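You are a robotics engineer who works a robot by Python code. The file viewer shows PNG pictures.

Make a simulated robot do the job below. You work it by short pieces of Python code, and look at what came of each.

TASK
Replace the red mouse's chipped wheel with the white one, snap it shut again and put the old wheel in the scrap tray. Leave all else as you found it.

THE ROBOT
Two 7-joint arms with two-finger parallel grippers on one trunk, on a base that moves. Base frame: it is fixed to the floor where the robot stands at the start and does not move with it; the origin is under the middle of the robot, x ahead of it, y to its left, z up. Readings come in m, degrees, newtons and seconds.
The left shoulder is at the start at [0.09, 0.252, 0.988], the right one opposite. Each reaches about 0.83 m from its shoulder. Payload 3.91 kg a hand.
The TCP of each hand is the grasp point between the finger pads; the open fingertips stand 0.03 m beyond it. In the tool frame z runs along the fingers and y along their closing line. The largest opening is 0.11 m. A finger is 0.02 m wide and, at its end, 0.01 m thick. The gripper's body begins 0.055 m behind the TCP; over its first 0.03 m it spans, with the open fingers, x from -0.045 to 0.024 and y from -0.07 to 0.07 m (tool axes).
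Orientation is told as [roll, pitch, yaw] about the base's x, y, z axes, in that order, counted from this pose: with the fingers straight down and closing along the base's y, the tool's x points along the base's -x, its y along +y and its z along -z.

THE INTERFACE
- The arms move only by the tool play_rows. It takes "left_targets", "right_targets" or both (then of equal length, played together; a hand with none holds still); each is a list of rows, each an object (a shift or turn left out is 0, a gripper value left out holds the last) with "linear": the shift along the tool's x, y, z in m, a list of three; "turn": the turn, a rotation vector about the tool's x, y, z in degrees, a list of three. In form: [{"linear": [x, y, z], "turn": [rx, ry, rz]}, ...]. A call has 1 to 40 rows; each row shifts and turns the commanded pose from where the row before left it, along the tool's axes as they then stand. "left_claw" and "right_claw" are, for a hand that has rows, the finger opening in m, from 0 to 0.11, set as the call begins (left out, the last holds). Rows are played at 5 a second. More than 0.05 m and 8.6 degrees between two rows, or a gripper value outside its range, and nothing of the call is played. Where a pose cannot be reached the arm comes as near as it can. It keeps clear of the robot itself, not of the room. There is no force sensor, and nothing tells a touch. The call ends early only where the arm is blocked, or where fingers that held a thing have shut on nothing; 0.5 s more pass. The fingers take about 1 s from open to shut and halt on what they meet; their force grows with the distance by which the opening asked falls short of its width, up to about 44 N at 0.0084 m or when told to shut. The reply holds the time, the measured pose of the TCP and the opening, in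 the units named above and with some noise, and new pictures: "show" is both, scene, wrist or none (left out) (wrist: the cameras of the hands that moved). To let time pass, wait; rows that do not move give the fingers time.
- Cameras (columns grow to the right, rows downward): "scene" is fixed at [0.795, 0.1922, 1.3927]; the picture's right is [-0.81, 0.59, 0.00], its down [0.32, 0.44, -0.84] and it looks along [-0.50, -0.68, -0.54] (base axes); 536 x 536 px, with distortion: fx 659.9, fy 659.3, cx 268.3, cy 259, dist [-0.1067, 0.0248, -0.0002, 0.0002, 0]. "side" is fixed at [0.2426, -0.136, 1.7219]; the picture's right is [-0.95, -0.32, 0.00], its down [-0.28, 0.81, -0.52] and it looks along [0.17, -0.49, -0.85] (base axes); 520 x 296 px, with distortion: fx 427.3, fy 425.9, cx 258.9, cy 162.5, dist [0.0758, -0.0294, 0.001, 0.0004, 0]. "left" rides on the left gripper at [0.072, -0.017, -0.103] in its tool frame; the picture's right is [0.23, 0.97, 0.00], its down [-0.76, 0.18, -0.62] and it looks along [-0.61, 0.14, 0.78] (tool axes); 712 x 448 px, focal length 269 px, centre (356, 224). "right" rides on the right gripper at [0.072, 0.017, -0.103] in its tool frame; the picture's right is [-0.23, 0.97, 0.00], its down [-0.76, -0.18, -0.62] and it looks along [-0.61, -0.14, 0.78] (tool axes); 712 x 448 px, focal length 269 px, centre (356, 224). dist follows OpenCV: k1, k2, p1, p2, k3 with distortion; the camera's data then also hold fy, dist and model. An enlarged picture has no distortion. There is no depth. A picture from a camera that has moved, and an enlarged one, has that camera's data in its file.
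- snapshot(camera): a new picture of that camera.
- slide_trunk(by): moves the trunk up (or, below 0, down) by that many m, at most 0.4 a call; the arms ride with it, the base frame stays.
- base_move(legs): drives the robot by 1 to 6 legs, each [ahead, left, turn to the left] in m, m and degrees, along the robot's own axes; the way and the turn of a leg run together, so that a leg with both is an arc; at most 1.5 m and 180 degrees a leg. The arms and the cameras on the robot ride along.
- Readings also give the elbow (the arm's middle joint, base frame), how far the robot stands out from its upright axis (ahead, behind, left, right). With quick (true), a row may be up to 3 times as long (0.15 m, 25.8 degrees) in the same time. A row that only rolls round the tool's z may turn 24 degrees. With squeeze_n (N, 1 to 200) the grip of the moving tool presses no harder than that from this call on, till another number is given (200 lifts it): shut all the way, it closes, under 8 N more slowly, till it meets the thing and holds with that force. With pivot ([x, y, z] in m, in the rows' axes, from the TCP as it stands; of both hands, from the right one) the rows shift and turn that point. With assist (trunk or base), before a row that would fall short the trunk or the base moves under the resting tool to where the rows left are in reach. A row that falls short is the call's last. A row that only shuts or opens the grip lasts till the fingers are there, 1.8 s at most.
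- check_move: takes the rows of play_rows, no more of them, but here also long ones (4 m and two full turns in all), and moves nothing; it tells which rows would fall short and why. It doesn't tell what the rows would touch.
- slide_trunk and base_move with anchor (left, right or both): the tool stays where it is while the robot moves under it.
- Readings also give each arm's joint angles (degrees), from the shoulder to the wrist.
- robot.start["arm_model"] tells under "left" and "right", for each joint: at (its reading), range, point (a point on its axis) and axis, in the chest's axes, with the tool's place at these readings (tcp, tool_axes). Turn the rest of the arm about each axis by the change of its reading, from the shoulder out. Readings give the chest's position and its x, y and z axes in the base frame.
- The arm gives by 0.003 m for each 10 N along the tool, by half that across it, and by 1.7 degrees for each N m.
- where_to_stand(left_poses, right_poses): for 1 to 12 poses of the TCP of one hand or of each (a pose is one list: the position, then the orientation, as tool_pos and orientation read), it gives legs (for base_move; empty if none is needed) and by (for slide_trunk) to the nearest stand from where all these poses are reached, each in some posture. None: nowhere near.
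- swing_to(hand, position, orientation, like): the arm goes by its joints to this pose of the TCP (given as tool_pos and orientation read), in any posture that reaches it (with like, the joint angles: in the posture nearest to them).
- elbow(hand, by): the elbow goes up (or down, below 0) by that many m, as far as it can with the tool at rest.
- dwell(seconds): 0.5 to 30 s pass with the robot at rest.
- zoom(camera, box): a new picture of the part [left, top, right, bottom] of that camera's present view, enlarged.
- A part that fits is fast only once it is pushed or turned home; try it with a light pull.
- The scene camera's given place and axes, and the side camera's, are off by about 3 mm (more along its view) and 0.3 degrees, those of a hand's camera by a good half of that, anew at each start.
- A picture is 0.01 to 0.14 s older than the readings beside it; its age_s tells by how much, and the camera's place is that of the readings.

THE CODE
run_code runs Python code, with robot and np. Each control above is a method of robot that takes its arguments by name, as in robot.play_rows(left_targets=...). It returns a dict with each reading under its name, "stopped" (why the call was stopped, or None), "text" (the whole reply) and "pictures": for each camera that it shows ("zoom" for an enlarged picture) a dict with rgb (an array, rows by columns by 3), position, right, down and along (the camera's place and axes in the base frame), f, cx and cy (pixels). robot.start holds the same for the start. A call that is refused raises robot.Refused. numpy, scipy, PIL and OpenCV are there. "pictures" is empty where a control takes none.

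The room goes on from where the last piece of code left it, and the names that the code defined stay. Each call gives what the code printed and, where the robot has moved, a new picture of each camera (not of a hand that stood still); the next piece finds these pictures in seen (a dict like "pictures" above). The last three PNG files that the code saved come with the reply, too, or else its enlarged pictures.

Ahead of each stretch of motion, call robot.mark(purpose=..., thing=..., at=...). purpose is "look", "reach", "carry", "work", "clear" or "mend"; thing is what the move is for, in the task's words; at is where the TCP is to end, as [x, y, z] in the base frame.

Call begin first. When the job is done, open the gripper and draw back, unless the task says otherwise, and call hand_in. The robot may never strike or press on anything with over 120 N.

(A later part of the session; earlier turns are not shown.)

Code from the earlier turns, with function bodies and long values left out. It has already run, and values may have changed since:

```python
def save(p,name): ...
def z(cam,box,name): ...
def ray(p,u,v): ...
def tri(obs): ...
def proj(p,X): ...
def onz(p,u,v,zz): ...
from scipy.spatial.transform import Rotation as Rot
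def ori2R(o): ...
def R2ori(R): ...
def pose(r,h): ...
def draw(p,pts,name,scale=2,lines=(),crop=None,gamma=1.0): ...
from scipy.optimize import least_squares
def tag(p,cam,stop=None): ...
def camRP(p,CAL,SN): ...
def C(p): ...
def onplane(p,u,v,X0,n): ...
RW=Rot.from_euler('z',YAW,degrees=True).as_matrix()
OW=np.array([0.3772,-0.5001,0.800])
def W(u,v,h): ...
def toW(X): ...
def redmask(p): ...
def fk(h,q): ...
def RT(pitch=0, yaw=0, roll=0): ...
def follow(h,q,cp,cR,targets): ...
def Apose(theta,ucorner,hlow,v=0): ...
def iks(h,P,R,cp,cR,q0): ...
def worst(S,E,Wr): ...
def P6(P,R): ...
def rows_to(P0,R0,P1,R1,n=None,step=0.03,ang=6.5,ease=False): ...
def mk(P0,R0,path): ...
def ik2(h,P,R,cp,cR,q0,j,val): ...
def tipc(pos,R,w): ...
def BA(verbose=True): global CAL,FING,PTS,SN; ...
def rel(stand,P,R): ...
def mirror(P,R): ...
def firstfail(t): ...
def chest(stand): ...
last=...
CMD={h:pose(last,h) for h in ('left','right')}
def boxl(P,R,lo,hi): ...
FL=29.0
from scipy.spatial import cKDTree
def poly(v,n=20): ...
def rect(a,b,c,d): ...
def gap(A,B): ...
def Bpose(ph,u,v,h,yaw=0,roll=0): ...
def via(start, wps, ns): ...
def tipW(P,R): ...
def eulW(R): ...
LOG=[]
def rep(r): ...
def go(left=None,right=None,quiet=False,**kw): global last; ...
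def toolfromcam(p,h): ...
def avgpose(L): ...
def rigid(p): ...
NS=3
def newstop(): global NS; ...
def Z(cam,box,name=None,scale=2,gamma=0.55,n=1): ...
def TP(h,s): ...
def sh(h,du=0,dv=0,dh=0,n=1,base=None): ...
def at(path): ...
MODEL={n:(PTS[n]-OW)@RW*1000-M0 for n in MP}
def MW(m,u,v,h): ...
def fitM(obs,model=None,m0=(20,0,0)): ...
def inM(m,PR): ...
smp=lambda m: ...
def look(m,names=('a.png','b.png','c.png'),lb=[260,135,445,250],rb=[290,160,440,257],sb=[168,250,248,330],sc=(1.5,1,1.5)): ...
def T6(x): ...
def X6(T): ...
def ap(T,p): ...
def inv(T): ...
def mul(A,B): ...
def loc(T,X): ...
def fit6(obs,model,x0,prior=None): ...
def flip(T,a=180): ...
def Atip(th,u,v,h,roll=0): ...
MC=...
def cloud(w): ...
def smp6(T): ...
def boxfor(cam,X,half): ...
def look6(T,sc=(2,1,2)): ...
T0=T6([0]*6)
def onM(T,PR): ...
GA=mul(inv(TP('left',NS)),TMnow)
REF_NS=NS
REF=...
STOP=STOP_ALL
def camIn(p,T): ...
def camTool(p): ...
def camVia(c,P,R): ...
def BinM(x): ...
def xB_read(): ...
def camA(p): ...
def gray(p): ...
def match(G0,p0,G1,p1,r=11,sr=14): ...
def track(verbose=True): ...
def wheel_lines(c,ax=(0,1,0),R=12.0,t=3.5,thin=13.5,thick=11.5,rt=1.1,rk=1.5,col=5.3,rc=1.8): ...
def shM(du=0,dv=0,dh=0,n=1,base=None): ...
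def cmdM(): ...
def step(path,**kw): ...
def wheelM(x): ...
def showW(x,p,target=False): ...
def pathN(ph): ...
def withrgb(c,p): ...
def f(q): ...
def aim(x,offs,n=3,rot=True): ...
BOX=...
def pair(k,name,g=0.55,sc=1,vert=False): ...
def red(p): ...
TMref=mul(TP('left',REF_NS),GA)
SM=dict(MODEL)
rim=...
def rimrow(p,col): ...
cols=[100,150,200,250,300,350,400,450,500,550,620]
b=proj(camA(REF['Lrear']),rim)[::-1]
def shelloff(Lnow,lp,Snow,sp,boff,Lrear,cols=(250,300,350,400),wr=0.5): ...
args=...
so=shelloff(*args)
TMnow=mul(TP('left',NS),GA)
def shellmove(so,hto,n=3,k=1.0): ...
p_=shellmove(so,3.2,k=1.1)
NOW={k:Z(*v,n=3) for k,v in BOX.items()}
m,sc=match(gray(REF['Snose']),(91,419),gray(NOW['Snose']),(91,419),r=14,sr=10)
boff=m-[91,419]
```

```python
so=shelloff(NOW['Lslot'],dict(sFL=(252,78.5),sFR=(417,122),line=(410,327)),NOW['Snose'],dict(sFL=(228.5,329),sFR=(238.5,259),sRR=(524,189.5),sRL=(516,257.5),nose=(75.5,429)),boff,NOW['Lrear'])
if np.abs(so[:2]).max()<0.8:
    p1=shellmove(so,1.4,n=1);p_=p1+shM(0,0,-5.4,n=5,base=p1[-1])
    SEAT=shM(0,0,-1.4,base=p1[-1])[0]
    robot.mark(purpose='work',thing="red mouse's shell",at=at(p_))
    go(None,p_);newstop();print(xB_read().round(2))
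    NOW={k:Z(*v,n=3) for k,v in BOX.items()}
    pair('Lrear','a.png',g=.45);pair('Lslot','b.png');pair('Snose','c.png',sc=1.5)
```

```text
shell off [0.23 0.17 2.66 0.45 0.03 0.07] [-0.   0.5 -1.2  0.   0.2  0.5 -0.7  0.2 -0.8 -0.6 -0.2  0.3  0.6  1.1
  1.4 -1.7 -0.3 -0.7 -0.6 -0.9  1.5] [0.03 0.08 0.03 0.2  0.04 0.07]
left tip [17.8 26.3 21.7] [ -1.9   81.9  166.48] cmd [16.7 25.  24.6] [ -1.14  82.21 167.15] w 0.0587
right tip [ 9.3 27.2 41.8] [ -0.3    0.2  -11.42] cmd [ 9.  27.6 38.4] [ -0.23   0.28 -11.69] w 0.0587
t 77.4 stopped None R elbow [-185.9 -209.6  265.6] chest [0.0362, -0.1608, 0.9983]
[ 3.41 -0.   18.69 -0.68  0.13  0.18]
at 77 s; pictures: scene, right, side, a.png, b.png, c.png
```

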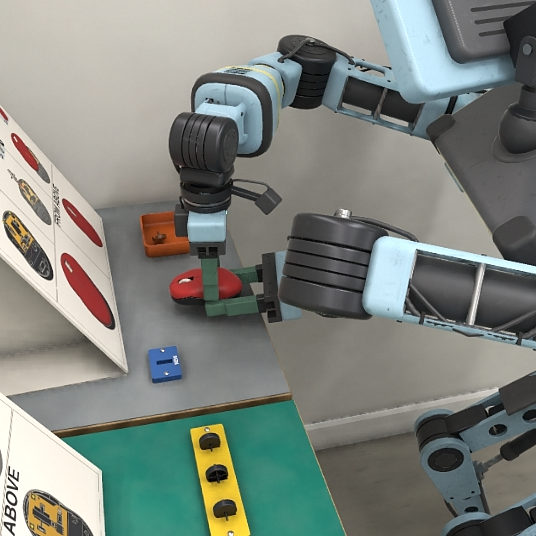

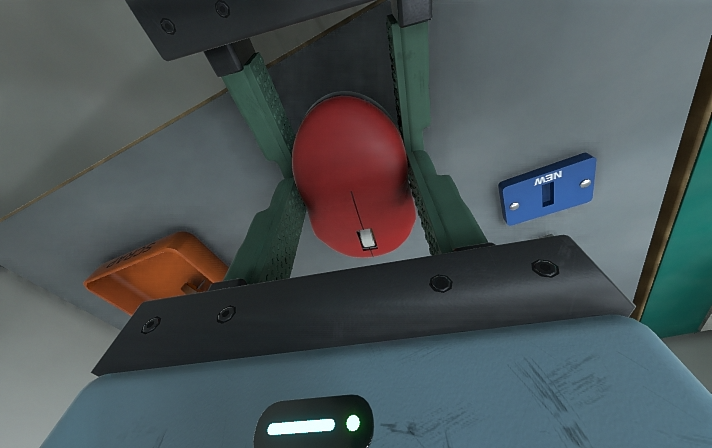

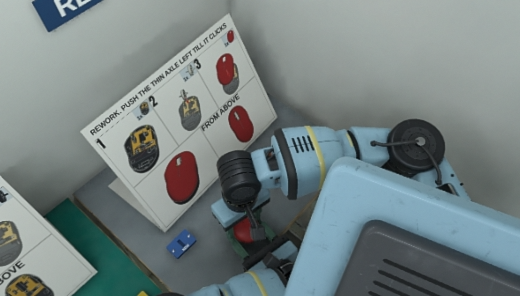

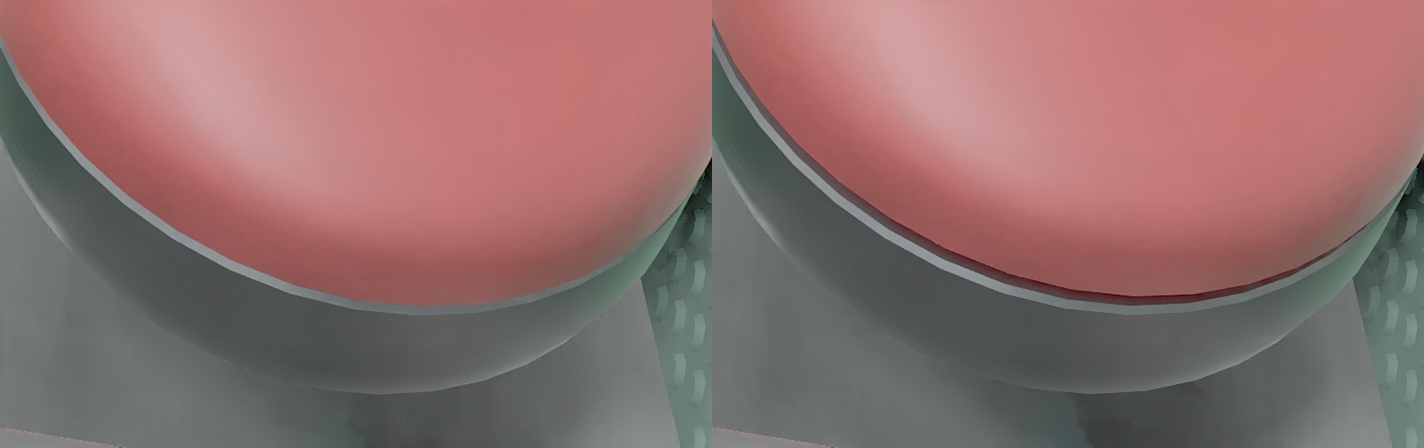

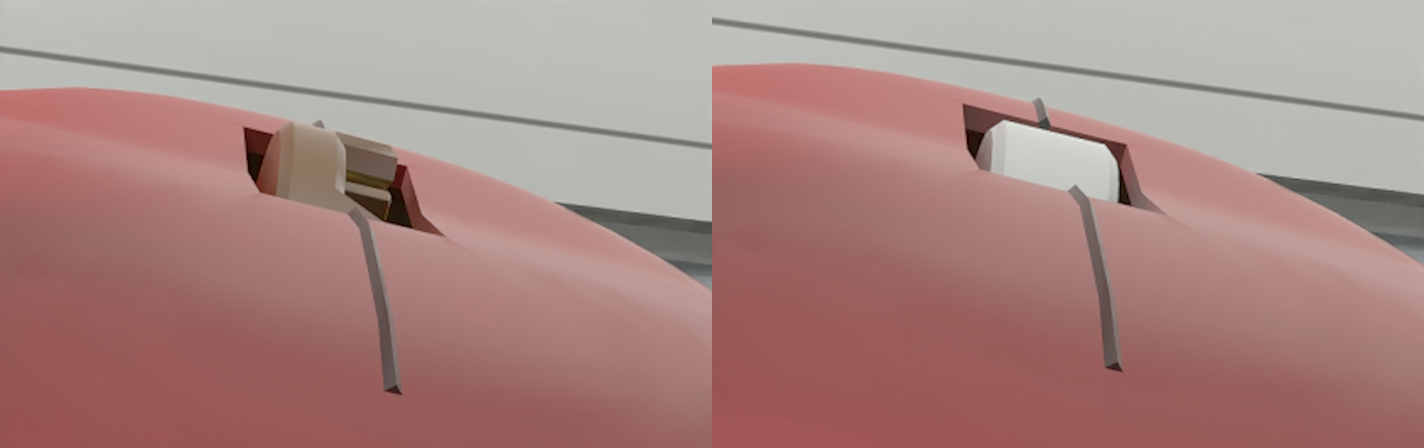

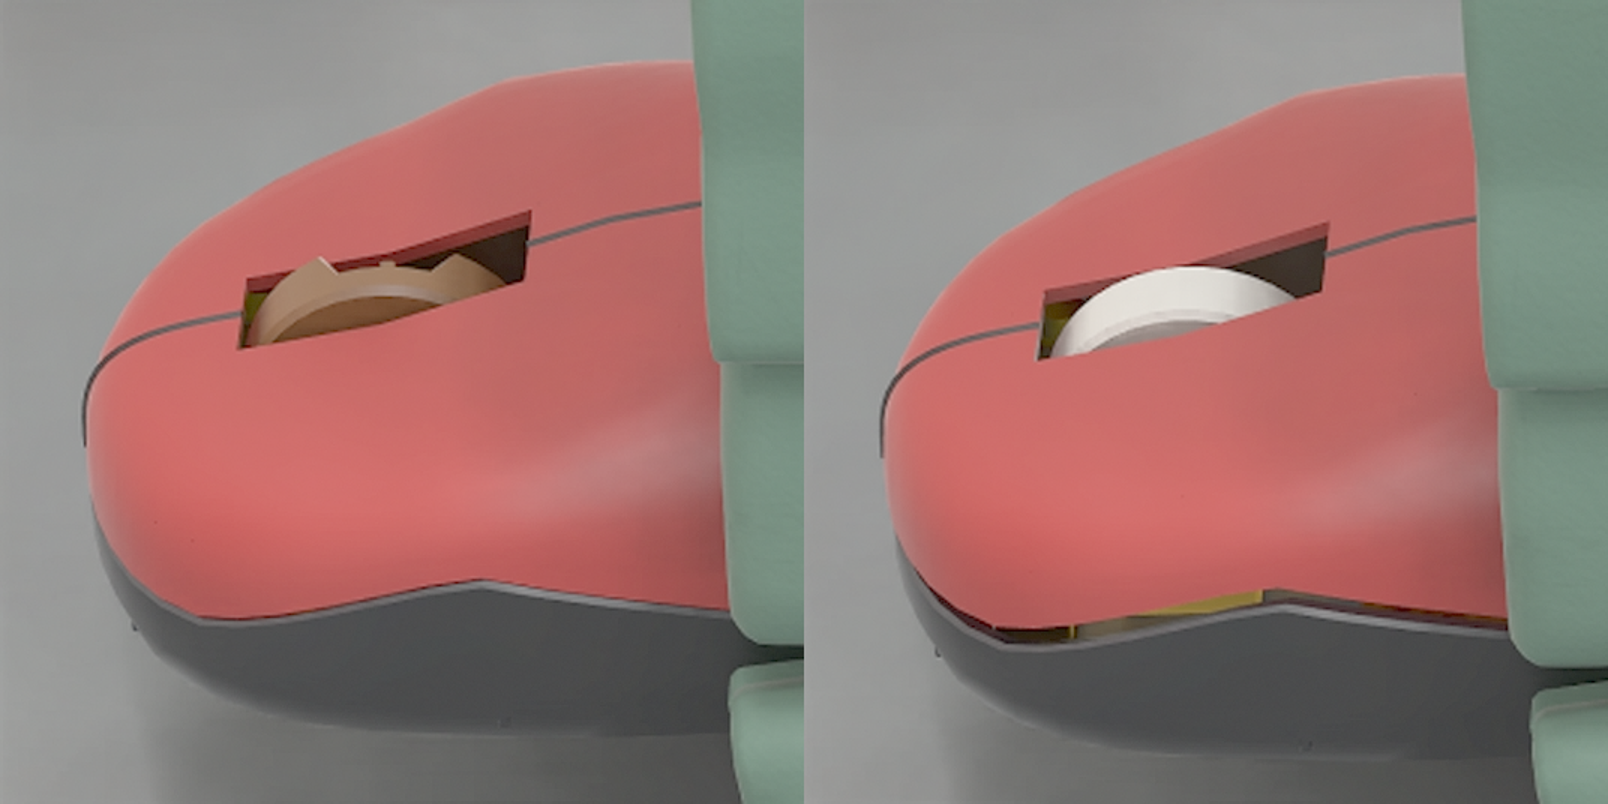

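```python
m,sc=match(gray(REF['Snose']),(91,419),gray(NOW['Snose']),(90,436),r=14,sr=10);boff=m-[91,419];print(boff,sc)
so=shelloff(NOW['Lslot'],dict(sFL=(250,103),sFR=(414,145),line=(402,366)),NOW['Snose'],dict(sFL=(231.5,362),sFR=(241,291),sRR=(527,221.5),sRL=(518.5,291),nose=(78,459)),boff,NOW['Lrear'],wr=0.0)
p_=shM(-0.5*so[0],-0.5*so[1],-3.5,n=3)
robot.mark(purpose='work',thing="red mouse's shell",at=at(p_))
go(None,p_+p_[-1:]);newstop();print(xB_read().round(2))
NOW={k:Z(*v,n=3) for k,v in BOX.items()}
pair('Lrear','a.png',g=.45);pair('Lslot','b.png');pair('Snose','c.png',sc=1.5)
```

```text
[-0.88206092 17.00496729] 0.99877405
shell off [ 0.33 -0.1   1.04  0.16 -0.29  0.06] [ 0.1  0.4 -0.8  0.1  0.9 -0.8 -1.1 -0.8 -0.5 -1.  -0.3  2.1  1.2  1.6
  1.  -1.1 -0.  -0.  -0.  -0.   0.5] [0.03 0.08 0.04 0.21 0.05 0.07]
left tip [16.9 25.2 20.9] [ -1.    81.5  167.38] cmd [16.7 25.  24.6] [ -1.14  82.21 167.15] w 0.0587
right tip [ 9.2 26.9 39.6] [ -0.2    0.   -11.42] cmd [ 8.8 27.7 34.9] [ -0.23   0.28 -11.69] w 0.0587
t 78.3 stopped None R elbow [-188.6 -211.   265.1] chest [0.0362, -0.1608, 0.9983]
[ 3.91  0.22 17.78 -0.36 -0.51  0.18]
at 78 s; pictures: scene, side, a.png, b.png, c.png
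```

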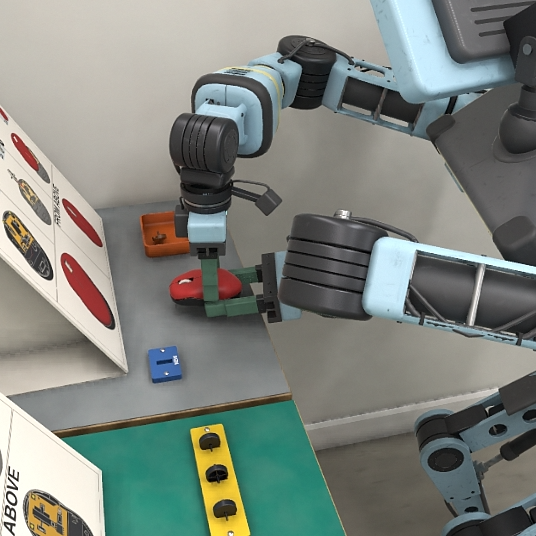

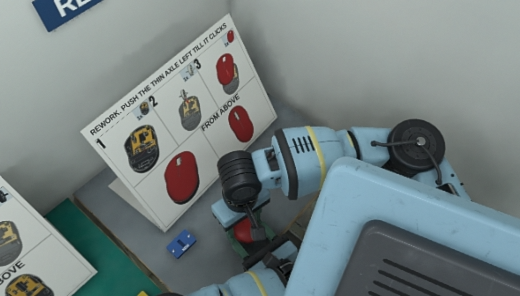

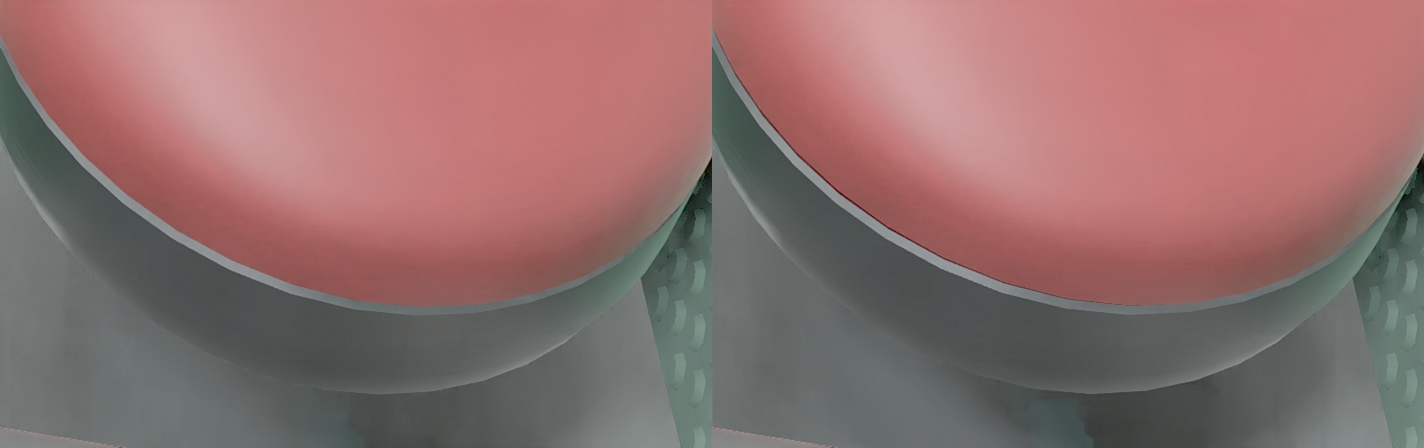

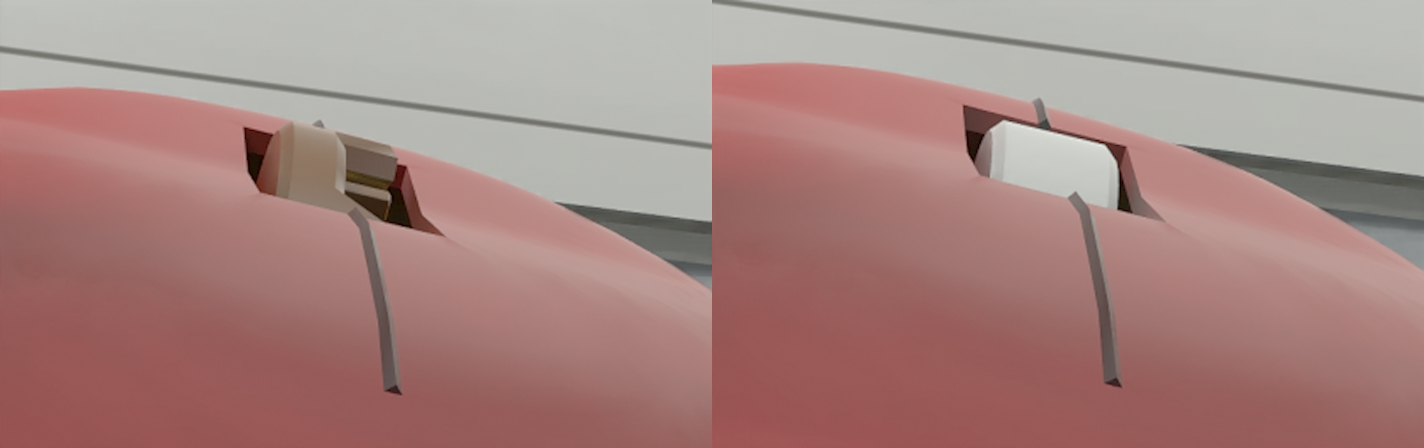

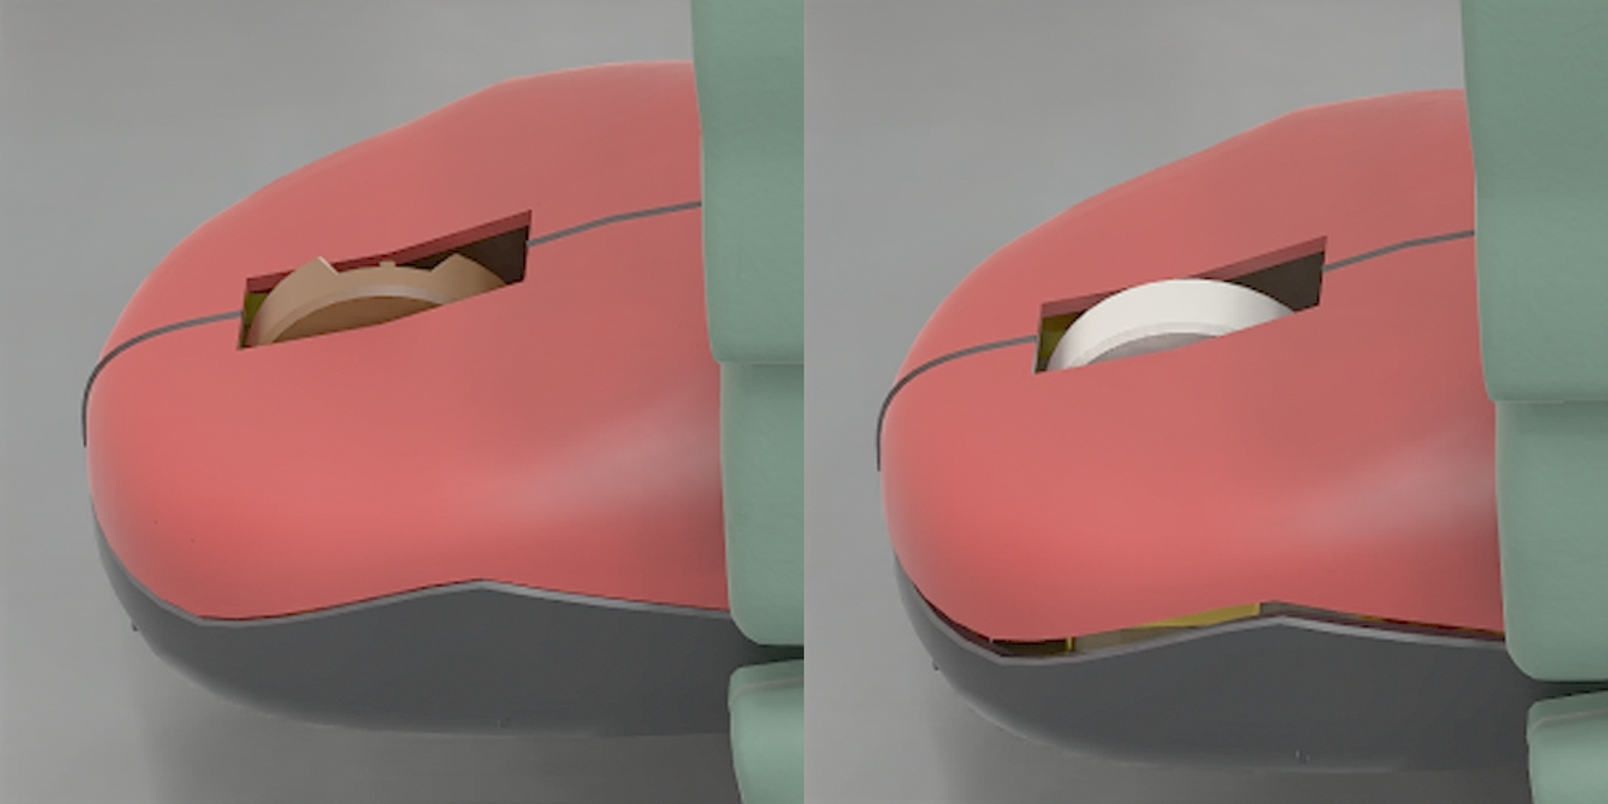

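```python
m,sc=match(gray(REF['Snose']),(91,419),gray(NOW['Snose']),(89,445),r=14,sr=10);boff=m-[91,419];print(boff,sc)
so=shelloff(NOW['Lslot'],dict(sFL=(250.5,104.5),sFR=(414,146.5),line=(401,381.5)),NOW['Snose'],dict(sFL=(229,374.5),sFR=(238,304),sRR=(524,235.5),sRL=(515.5,305),nose=(75.5,471)),boff,NOW['Lrear'],wr=0.3)
Qw=TMnow[1]@Rot.from_euler('y',1.2,degrees=True).as_matrix()@TMnow[1].T
P,R=CMD['right'];piv=P+R[:,2]*0.034
goal=(piv+Qw@(P-piv)+TMnow[1]@np.array([-so[0],-so[1]*1.3,-3.5])/1000,Qw@R)
p_=rows_to(P,R,*goal,n=3)
robot.mark(purpose='work',thing="red mouse's shell",at=at(p_))
go(None,p_+p_[-1:]);newstop();print(xB_read().round(2))
NOW={k:Z(*v,n=3) for k,v in BOX.items()}
pair('Lrear','a.png',g=.45);pair('Lslot','b.png');pair('Snose','c.png',sc=1.5)
```

```text
[-1.92355115 25.95650347] 0.99870217
shell off [ 0.52 -0.24  0.48  0.24 -0.89  0.12] [ 1.1 -0.5  0.5 -0.7  1.7 -1.6 -1.1  0.1  0.  -0.6  1.5  4.3  3.   3.6
 -1.1 -1.5 -0.9 -1.1 -0.8 -1.   0.8] [0.03 0.08 0.03 0.21 0.05 0.07]
left tip [16.8 26.3 20.9] [ -2.8   81.4  165.68] cmd [16.7 25.  24.6] [ -1.14  82.21 167.15] w 0.0587
right tip [ 9.3 27.8 39.4] [ -0.4    0.9  -11.52] cmd [ 8.5 28.1 31.4] [ -0.23   1.48 -11.68] w 0.0587
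t 79.2 stopped None R elbow [-186.7 -209.7  265.4] chest [0.0362, -0.1608, 0.9983]
[ 4.38  0.42 17.93 -0.94  0.32  0.1 ]
at 79 s; pictures: scene, side, a.png, b.png, c.png
```

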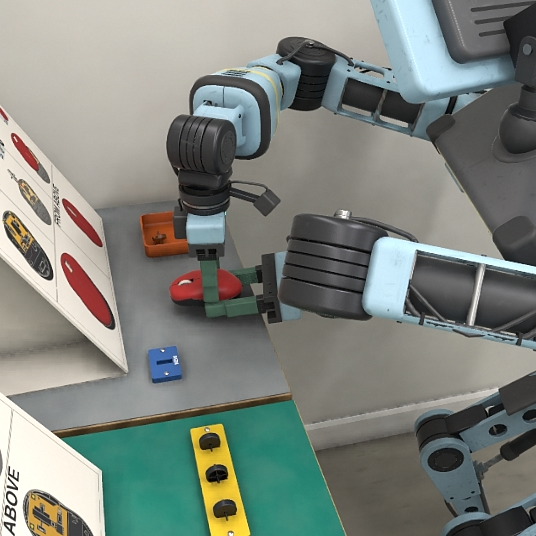

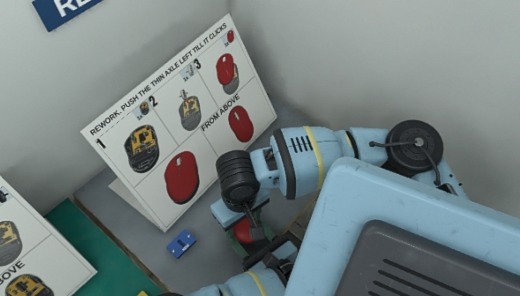

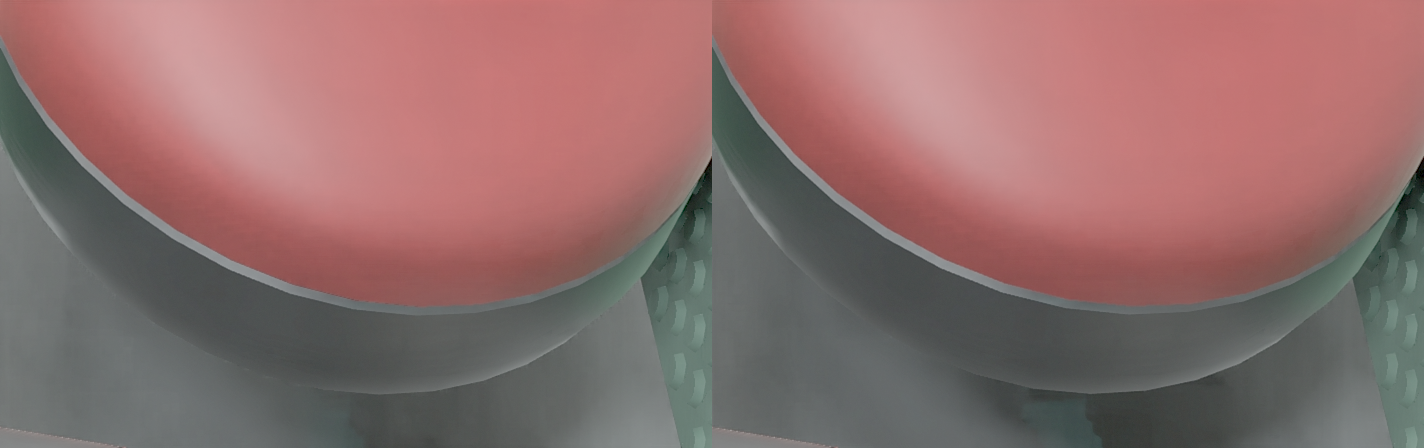

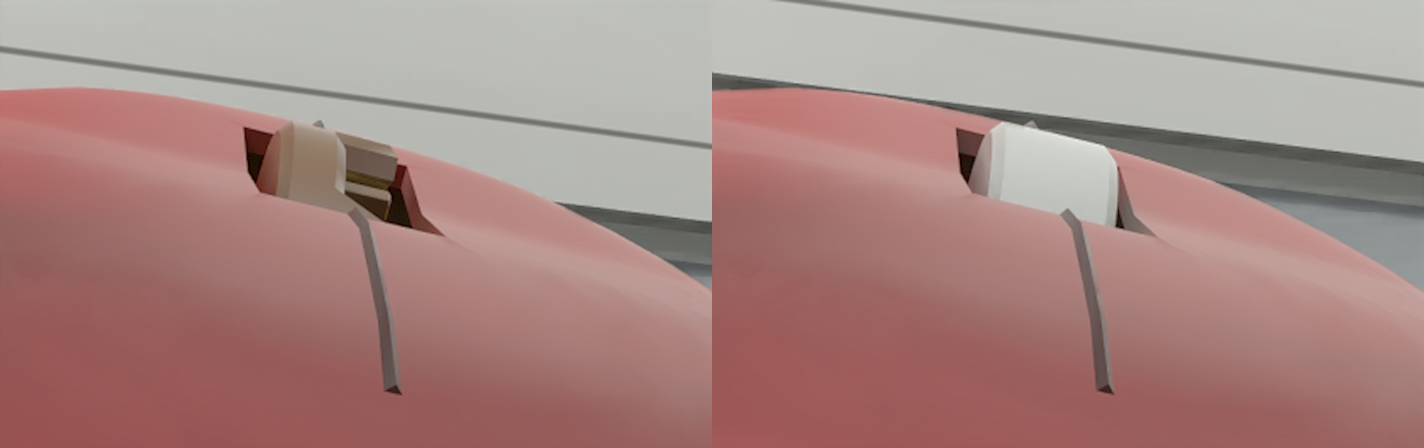

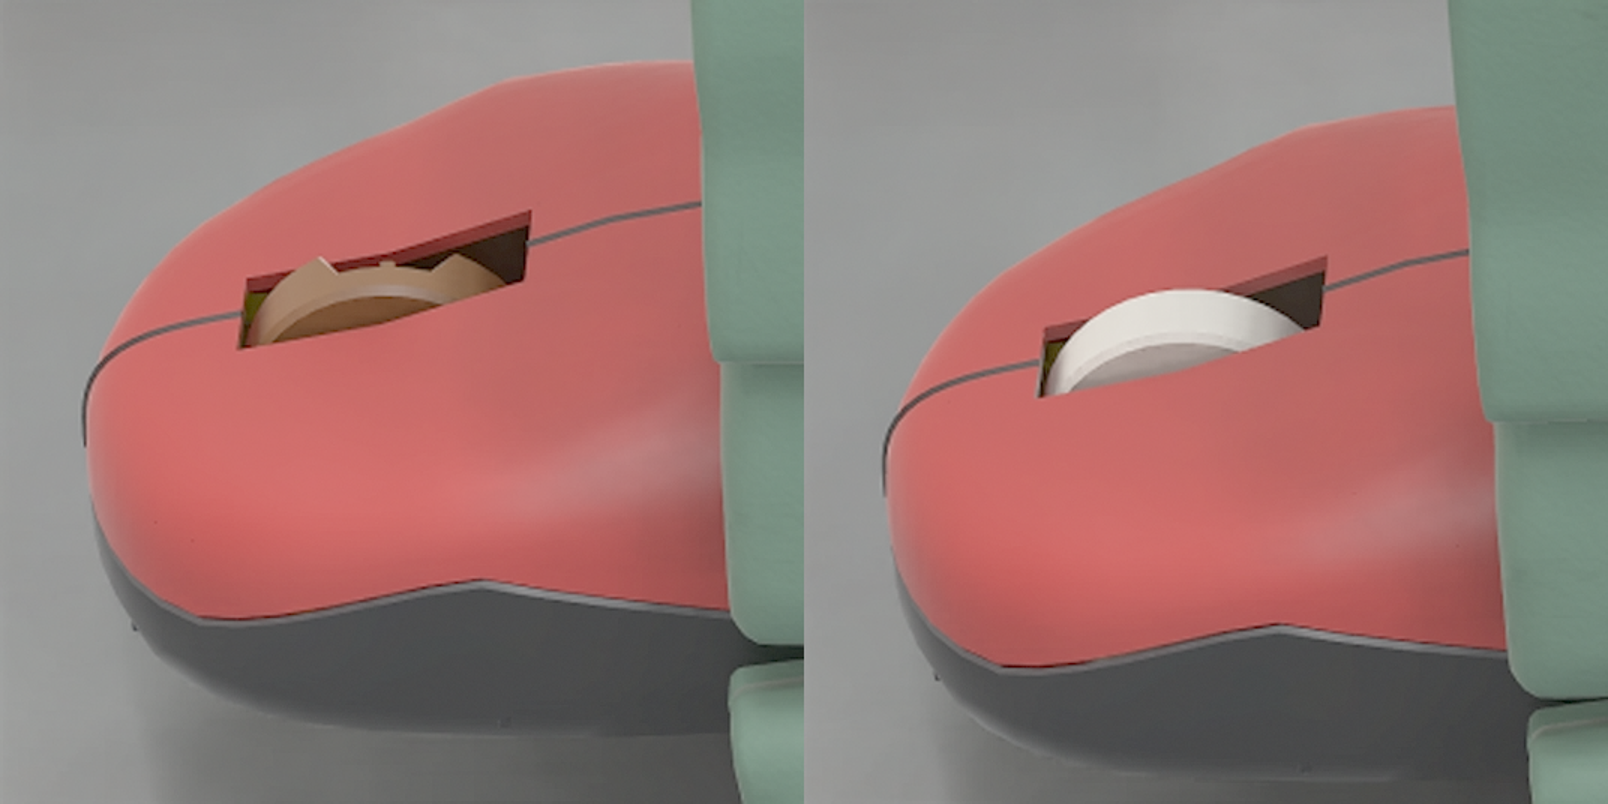

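```python
import inspect
print('SEAT', tipW(*SEAT) if True else None)
```

```text
SEAT [ 9.  27.6 42.4]
at 79 s; pictures: none, as the robot has not moved
```

```python
p=rows_to(*CMD['right'],*SEAT,n=3)+shM(0,0,2.0,n=2,base=SEAT)
robot.mark(purpose='work',thing='red mouse shell (light pull to check the snap)',at=at(p))
go(None,p)
newstop(); NOW={k:Z(*v,n=3) for k,v in BOX.items()}
pair('Lrear','a.png',g=.45); pair('Lslot','b.png'); pair('Snose','c.png',sc=1.5)
```

```text
left tip [16.  26.  24.7] [ -3.    82.4  165.48] cmd [16.7 25.  24.6] [ -1.14  82.21 167.15] w 0.0587
right tip [ 9.5 27.1 44.2] [ -0.4    0.2  -11.52] cmd [ 9.  27.6 44.4] [ -0.23   0.28 -11.69] w 0.0587
t 80.5 stopped None R elbow [-183.8 -210.2  269.3] chest [0.0362, -0.1608, 0.9983]
at 81 s; pictures: scene, right, left, side, a.png, b.png, c.png
```

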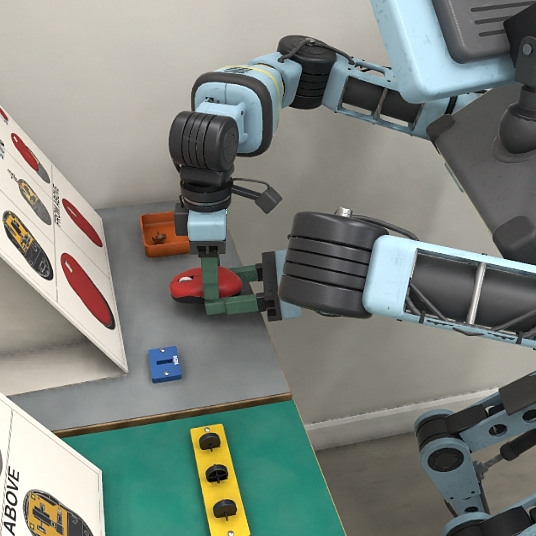

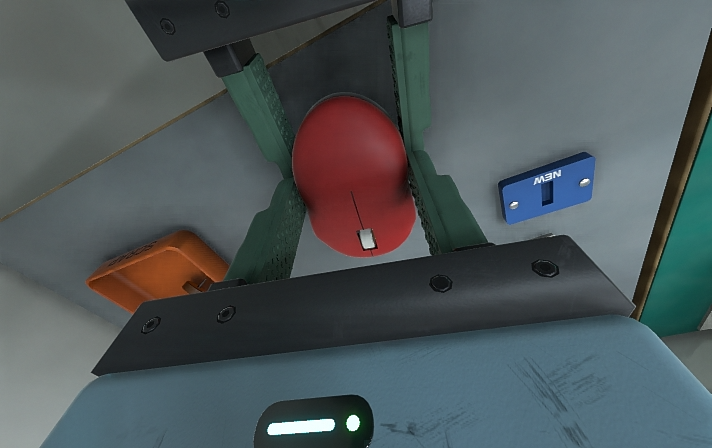

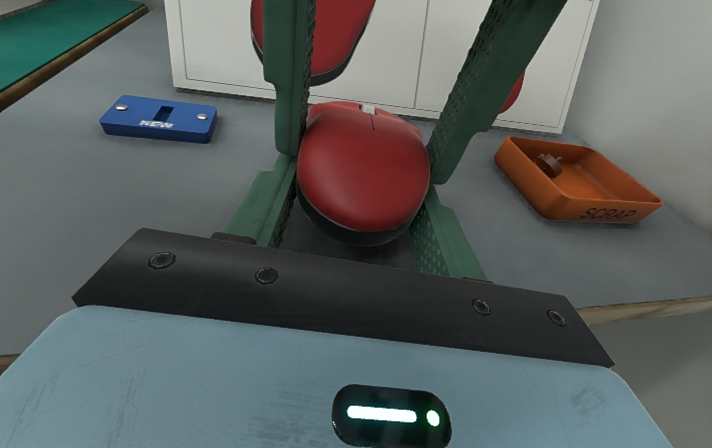

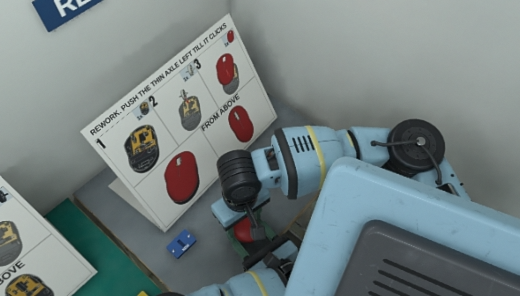

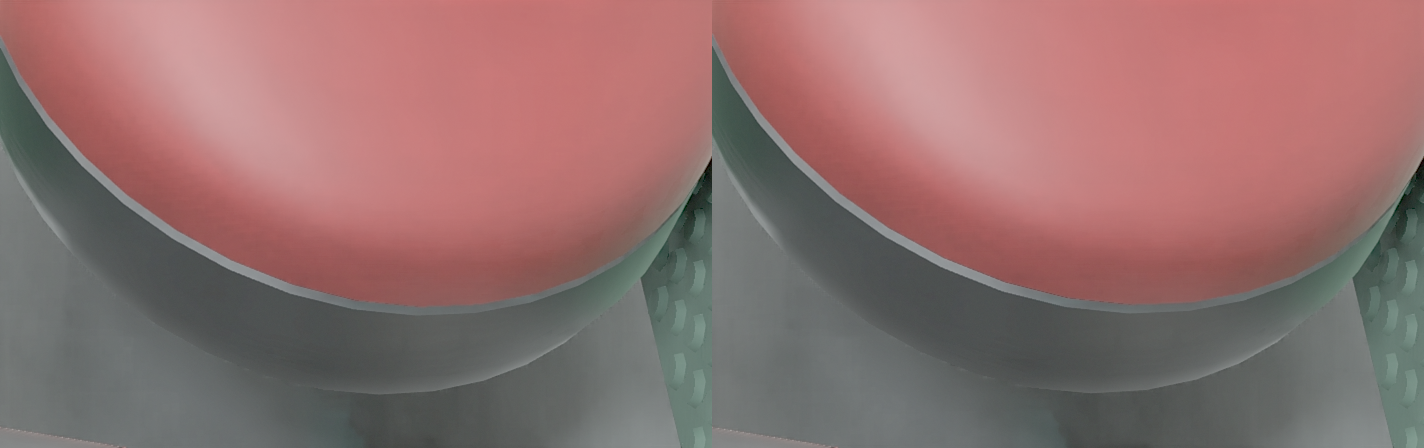

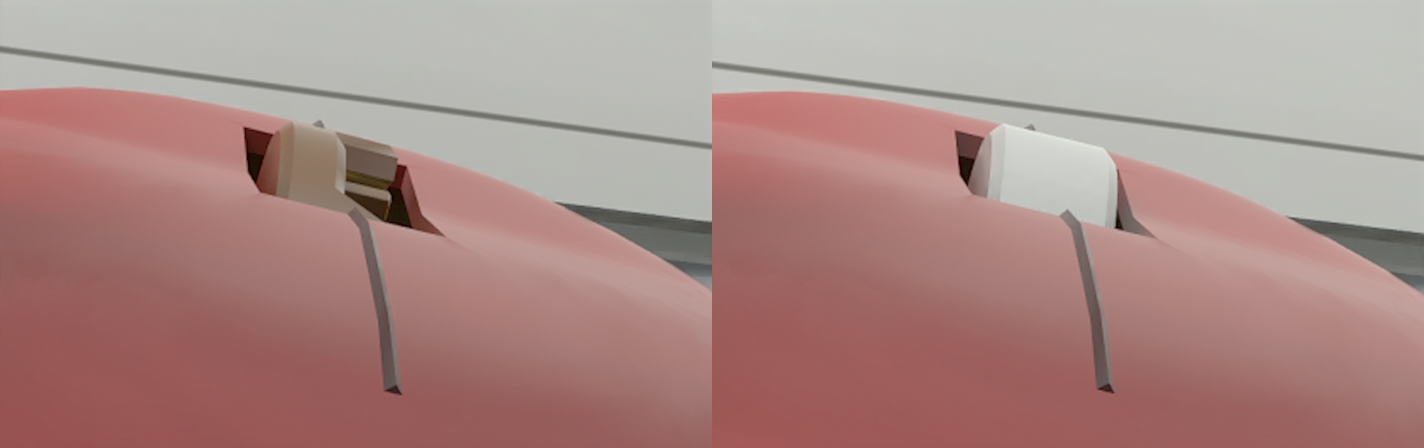

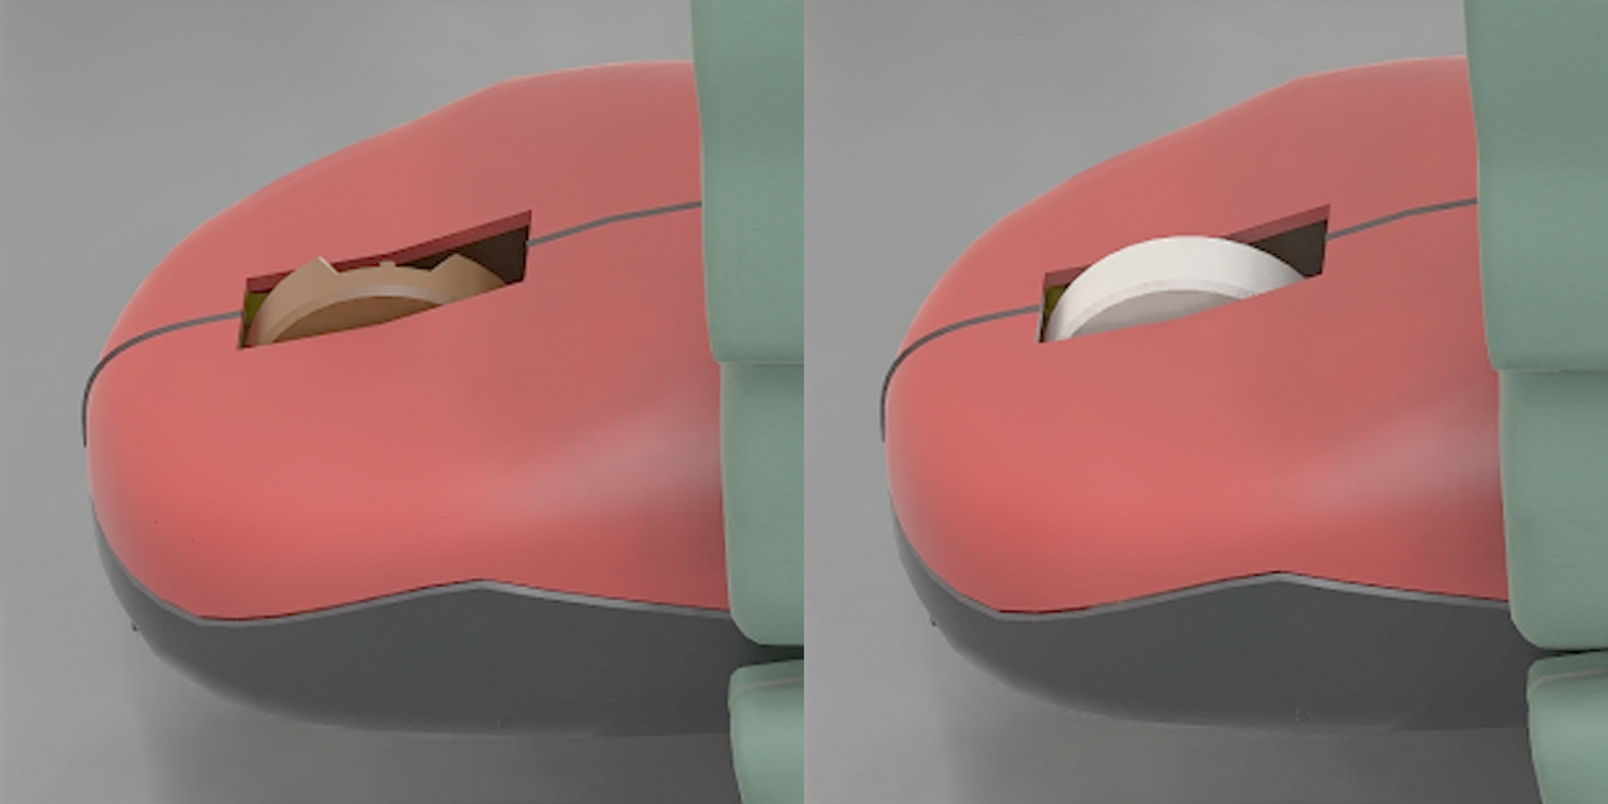

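```python
for k in range(NS-6,NS+1):
    l=STOP[('left',k)];r=STOP[('right',k)]
    print(k,'L',tipW(*l),eulW(l[1]),'R',tipW(*r),eulW(r[1]),'d',(tipW(*r)-tipW(*l)).round(1))
for c,l in LOG[-8:]:
    print(round(l['time'],1) if 'time' in l else '', 'cmdR',tipW(*c['right']),'R',tipW(*pose(l,'right')),'cmdL',tipW(*c['left']),'L',tipW(*pose(l,'left')))
print(BOX)
print(last['text'])
```

```text
36 L [16.1 25.6 23.7] [ -0.78  82.14 167.65] R [ 65.  -62.2   7.2] [ -0.09  -2.03 -11.4 ] d [ 48.9 -87.8 -16.5]
37 L [16.1 25.7 23.7] [ -0.76  82.14 167.67] R [ 8.6 27.3 52.2] [  0.18  -0.29 -11.43] d [-7.5  1.6 28.5]
38 L [16.1 25.7 23.7] [ -0.76  82.13 167.68] R [10.3 26.7 44.9] [  0.23   0.16 -11.36] d [-5.8  1.  21.2]
39 L [16.8 26.  22. ] [ -2.02  81.87 166.33] R [ 9.1 27.3 41.4] [ -0.28   0.22 -11.48] d [-7.7  1.3 19.4]
40 L [16.5 25.5 21.2] [ -0.66  81.46 167.74] R [ 9.4 26.9 39.7] [ -0.15  -0.   -11.42] d [-7.1  1.4 18.5]
41 L [16.1 26.1 20.5] [ -2.76  81.4  165.67] R [ 9.6 27.5 39.2] [ -0.42   0.87 -11.48] d [-6.5  1.4 18.7]
42 L [15.9 25.2 24.3] [ -2.79  82.33 165.59] R [ 8.4 27.5 43.7] [ -0.34   0.16 -11.5 ] d [-7.5  2.3 19.4]
 cmdR [ 64.9 -61.6   7.1] R [ 65.5 -62.7   7. ] cmdL [16.7 25.  24.6] L [16.4 25.9 23.9]
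 cmdR [ 64.9 -61.6   7.1] R [ 65.6 -62.6   7. ] cmdL [16.7 25.  24.6] L [16.4 25.9 23.9]
 cmdR [ 9.3 26.7 51.5] R [ 8.9 27.2 52.4] cmdL [16.7 25.  24.6] L [16.3 26.  23.9]
 cmdR [ 9.2 27.7 45.1] R [10.5 26.7 44.9] cmdL [16.7 25.  24.6] L [16.4 26.  23.9]
 cmdR [ 9.  27.6 38.4] R [ 9.3 27.2 41.8] cmdL [16.7 25.  24.6] L [17.8 26.3 21.7]
 cmdR [ 8.8 27.7 34.9] R [ 9.2 26.9 39.6] cmdL [16.7 25.  24.6] L [16.9 25.2 20.9]
 cmdR [ 8.5 28.1 31.4] R [ 9.3 27.8 39.4] cmdL [16.7 25.  24.6] L [16.8 26.3 20.9]
 cmdR [ 9.  27.6 44.4] R [ 9.5 27.1 44.2] cmdL [16.7 25.  24.6] L [16.  26.  24.7]
{'L': ('left', [240, 95, 490, 252]), 'Lslot': ('left', [335, 92, 405, 136]), 'Lrear': ('left', [300, 180, 420, 256]), 'R': ('right', [220, 92, 490, 262]), 'Rslot': ('right', [305, 187, 425, 263]), 'S': ('scene', [165, 245, 249, 329]), 'Snose': ('scene', [165, 264, 209, 308])}
t: 80.5
left_tool_pos: [0.3782, -0.4661, 0.8285]
left_orientation: [-3.0, 82.4, 142.8]
left_gripper_width: 0.0587
left_joint angles: [137.0, -7.8, -122.3, 109.0, 20.0, -104.6, -51.0]
left_elbow: [0.417, -0.2048, 1.0313]
right_tool_pos: [0.3966, -0.4786, 0.8732]
right_orientation: [-0.4, 0.2, -34.2]
right_gripper_width: 0.0587
right_joint angles: [141.3, 18.9, -97.6, 87.5, 104.1, -88.3, 67.4]
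right_elbow: [0.1265, -0.6232, 1.0693]
right joints allow a turn about the tool's z of: [120.0, -240.0]
trunk travel left (down, up): [-0.246, 0.268]
robot x, y, heading: [-0.0278, -0.1224, -34.2]
stands out: [0.598, 0.322, 0.314, 0.399]
chest position: [0.0362, -0.1608, 0.9983]
chest axes: [[0.6652, -0.4523, -0.5941], [0.5623, 0.8269, 0.0], [0.4913, -0.3341, 0.8044]]
at 81 s; pictures: none, as the robot has not moved
```

```python
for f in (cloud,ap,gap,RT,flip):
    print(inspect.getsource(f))
print(toW(TMnow[0]), Rot.from_matrix(RW.T@TMnow[1]).as_euler('xyz',degrees=True))
print(toW(T0[0]), Rot.from_matrix(RW.T@T0[1]).as_euler('xyz',degrees=True))
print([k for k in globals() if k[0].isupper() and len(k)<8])
```

```text
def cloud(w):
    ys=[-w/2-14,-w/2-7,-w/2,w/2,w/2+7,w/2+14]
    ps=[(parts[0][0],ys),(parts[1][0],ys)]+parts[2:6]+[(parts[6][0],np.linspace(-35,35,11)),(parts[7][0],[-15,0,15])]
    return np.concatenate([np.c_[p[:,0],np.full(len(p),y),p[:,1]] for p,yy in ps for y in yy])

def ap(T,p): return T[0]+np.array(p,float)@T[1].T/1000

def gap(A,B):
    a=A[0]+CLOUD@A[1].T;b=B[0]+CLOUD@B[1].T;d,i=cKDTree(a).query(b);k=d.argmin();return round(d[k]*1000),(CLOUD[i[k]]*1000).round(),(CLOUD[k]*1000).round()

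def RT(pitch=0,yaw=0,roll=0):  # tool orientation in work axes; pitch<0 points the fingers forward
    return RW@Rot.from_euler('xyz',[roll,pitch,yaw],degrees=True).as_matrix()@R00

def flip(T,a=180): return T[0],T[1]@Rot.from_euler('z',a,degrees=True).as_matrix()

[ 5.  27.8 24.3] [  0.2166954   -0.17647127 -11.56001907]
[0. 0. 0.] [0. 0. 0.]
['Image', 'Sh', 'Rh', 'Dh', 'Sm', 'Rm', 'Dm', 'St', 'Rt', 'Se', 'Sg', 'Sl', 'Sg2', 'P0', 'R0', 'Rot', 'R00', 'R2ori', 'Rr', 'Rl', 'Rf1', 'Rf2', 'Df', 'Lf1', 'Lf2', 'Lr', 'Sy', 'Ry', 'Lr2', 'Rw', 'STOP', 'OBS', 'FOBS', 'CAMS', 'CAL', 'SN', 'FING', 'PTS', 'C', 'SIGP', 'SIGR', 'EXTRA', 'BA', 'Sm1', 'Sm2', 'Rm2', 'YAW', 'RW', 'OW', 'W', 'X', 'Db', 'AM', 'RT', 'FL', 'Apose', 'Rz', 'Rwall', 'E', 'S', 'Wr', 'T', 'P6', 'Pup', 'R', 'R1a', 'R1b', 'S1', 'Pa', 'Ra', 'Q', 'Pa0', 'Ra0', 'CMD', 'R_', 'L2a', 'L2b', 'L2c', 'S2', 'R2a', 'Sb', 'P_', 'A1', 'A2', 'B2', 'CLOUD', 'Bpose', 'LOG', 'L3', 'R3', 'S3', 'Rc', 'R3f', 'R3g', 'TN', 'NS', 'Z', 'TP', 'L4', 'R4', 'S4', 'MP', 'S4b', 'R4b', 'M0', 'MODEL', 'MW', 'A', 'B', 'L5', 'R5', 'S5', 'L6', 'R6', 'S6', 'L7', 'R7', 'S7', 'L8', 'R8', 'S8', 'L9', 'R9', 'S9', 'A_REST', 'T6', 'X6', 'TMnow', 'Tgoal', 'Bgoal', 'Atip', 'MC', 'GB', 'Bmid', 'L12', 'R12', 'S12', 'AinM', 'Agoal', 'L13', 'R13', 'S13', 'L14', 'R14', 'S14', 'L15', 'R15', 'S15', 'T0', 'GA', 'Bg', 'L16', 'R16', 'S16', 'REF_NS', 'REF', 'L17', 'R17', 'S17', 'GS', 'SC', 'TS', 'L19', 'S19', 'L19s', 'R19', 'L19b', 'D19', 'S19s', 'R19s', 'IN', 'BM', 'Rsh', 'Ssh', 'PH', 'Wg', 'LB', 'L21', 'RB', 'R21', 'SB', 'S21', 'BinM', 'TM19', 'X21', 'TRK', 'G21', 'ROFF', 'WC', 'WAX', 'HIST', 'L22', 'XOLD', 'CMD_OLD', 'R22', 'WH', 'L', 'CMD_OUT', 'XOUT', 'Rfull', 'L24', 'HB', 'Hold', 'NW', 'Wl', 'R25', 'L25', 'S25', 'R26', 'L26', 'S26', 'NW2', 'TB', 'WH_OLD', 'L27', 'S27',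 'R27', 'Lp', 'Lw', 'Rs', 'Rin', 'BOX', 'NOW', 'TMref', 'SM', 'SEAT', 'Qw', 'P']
at 81 s; pictures: none, as the robot has not moved
```

```python
def Aw(th,u,v,h,yaw,roll=180):
    R=RT(-(90-th),yaw);return flip((W(u,v,h)-R[:,2]*FL/1000,R),roll)
print(tipW(*CMD['left']), tipW(*Aw(8,16.7,25,24.6,-11.6)), np.degrees(Rot.from_matrix(CMD['left'][1].T@Aw(8,16.7,25,24.6,-11.6)[1]).as_rotvec()).round(1))
for w1,w2 in [(Aw(12,-42,39,27,-14),Aw(28,-70,130,85,-25)),(Aw(13,-42,39,27,-16),Aw(30,-70,130,85,-35)),(Aw(14,-40,38,27,-18),Aw(30,-65,130,85,-45))]:
    p=[CMD['left']]+via(CMD['left'],[w1,w2],[4,6])
    c=robot.check_move(left_targets=mk(*CMD['left'],p))
    print(c['text'][:400])
print(MODEL.shape if hasattr(MODEL,'shape') else type(MODEL), MC.shape if hasattr(MC,'shape') else type(MC))
if hasattr(MC,'shape'): print(MC.min(0),MC.max(0))
print(cloud(80).min(0),cloud(80).max(0))
```

```text
[16.7 25.  24.6] [16.7 25.  24.6] [ 0.1 -0.2 -0.2]
left hand would fall short: row 11 (row 11: joint 4 at its end (1 is at the shoulder); short by 0.008 m and 1.0 degrees; the last pose is in reach with the trunk moved by 0.05 m; with assist the robot looks for a place from which the rows are in reach)
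left hand would fall short: row 10, 11 (row 10: joint 4 at its end (1 is at the shoulder); short by 0.016 m and 3.0 degrees; the last pose is in reach with the trunk moved by 0.1 m; with assist the robot looks for a place from which the rows are in reach)
left hand would fall short: row 10, 11 (row 10: joint 4 at its end (1 is at the shoulder); short by 0.022 m and 5.0 degrees; the last pose is in reach with the trunk moved by 0.1 m; with assist the robot looks for a place from which the rows are in reach)
<class 'dict'> (4400, 3)
[-38.9        -31.37336215   0.00067604] [69.1       31.3825    34.9987262]
[ -45.          -56.         -234.52700957] [97. 56. 29.]
at 81 s; pictures: scene, side
```

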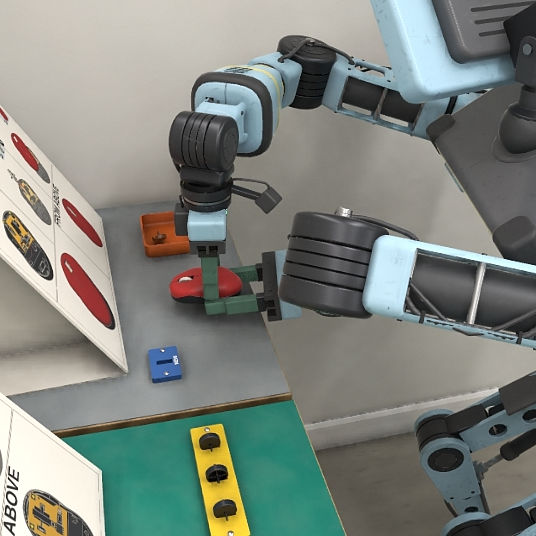

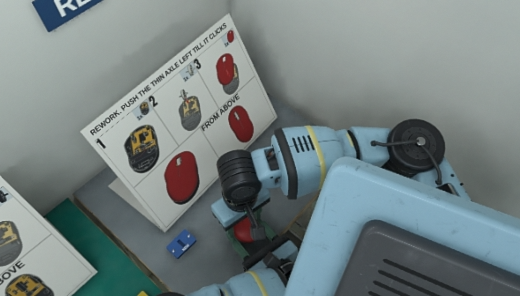

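```python
def clear_rep(p,w=80):
    cl=cloud(w);cr=ap(CMD['right'],cloud(59));m=ap(TMnow,MC);tr=cKDTree(cr);tm=cKDTree(m)
    out=[]
    for T in p:
        a=ap(T,cl);aw=(a-OW)@RW*1000
        dt=np.where(aw[:,0]>-56,aw[:,2],np.where(aw[:,2]>0,np.hypot(aw[:,0]+56,aw[:,2]),-56-aw[:,0])).min()
        out.append((round(tr.query(a)[0].min()*1000),round(tm.query(a)[0].min()*1000),round(dt)))
    return out
for w1,w2 in [(Aw(10,-40,38,27,-12),Aw(15,-80,110,55,-12)),(Aw(10,-40,38,27,-12),Aw(14,-90,110,45,-10)),(Aw(10,-40,38,27,-12),Aw(18,-85,120,60,-8)),(Aw(10,-40,38,27,-12),Aw(18,-75,135,60,-5))]:
    p=[CMD['left']]+via(CMD['left'],[w1,w2],[4,5])
    c=robot.check_move(left_targets=mk(*CMD['left'],p))
    print(c['text'][:300]); print(clear_rep(p))
print([tipW(*x).tolist() for x in p])
```

```text
every row is in reach
[(7, 10, 12), (8, 9, 15), (10, 9, 15), (24, 16, 16), (39, 25, 17), (51, 28, 21), (65, 36, 28), (80, 48, 36), (89, 59, 44), (92, 64, 48)]
every row is in reach
[(7, 10, 12), (8, 10, 15), (10, 10, 15), (24, 16, 16), (39, 25, 17), (53, 30, 20), (69, 40, 24), (86, 52, 33), (97, 64, 41), (100, 69, 44)]
every row is in reach
[(7, 10, 12), (8, 10, 15), (10, 9, 15), (24, 16, 16), (39, 25, 17), (52, 28, 21), (67, 37, 30), (84, 51, 41), (91, 64, 52), (95, 70, 56)]
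every row is in reach
[(7, 10, 12), (8, 9, 15), (10, 9, 15), (25, 16, 16), (39, 25, 17), (50, 26, 21), (63, 32, 30), (75, 44, 40), (82, 59, 49), (85, 65, 53)]
[[16.7, 25.0, 24.6], [9.6, 26.0, 24.7], [-6.9, 28.7, 25.2], [-25.8, 32.9, 26.0], [-40.0, 38.0, 27.0], [-49.7, 51.6, 31.2], [-59.0, 76.1, 39.4], [-67.1, 103.5, 48.9], [-72.8, 125.8, 56.7], [-75.0, 135.0, 60.0]]
at 81 s; pictures: scene, side
```

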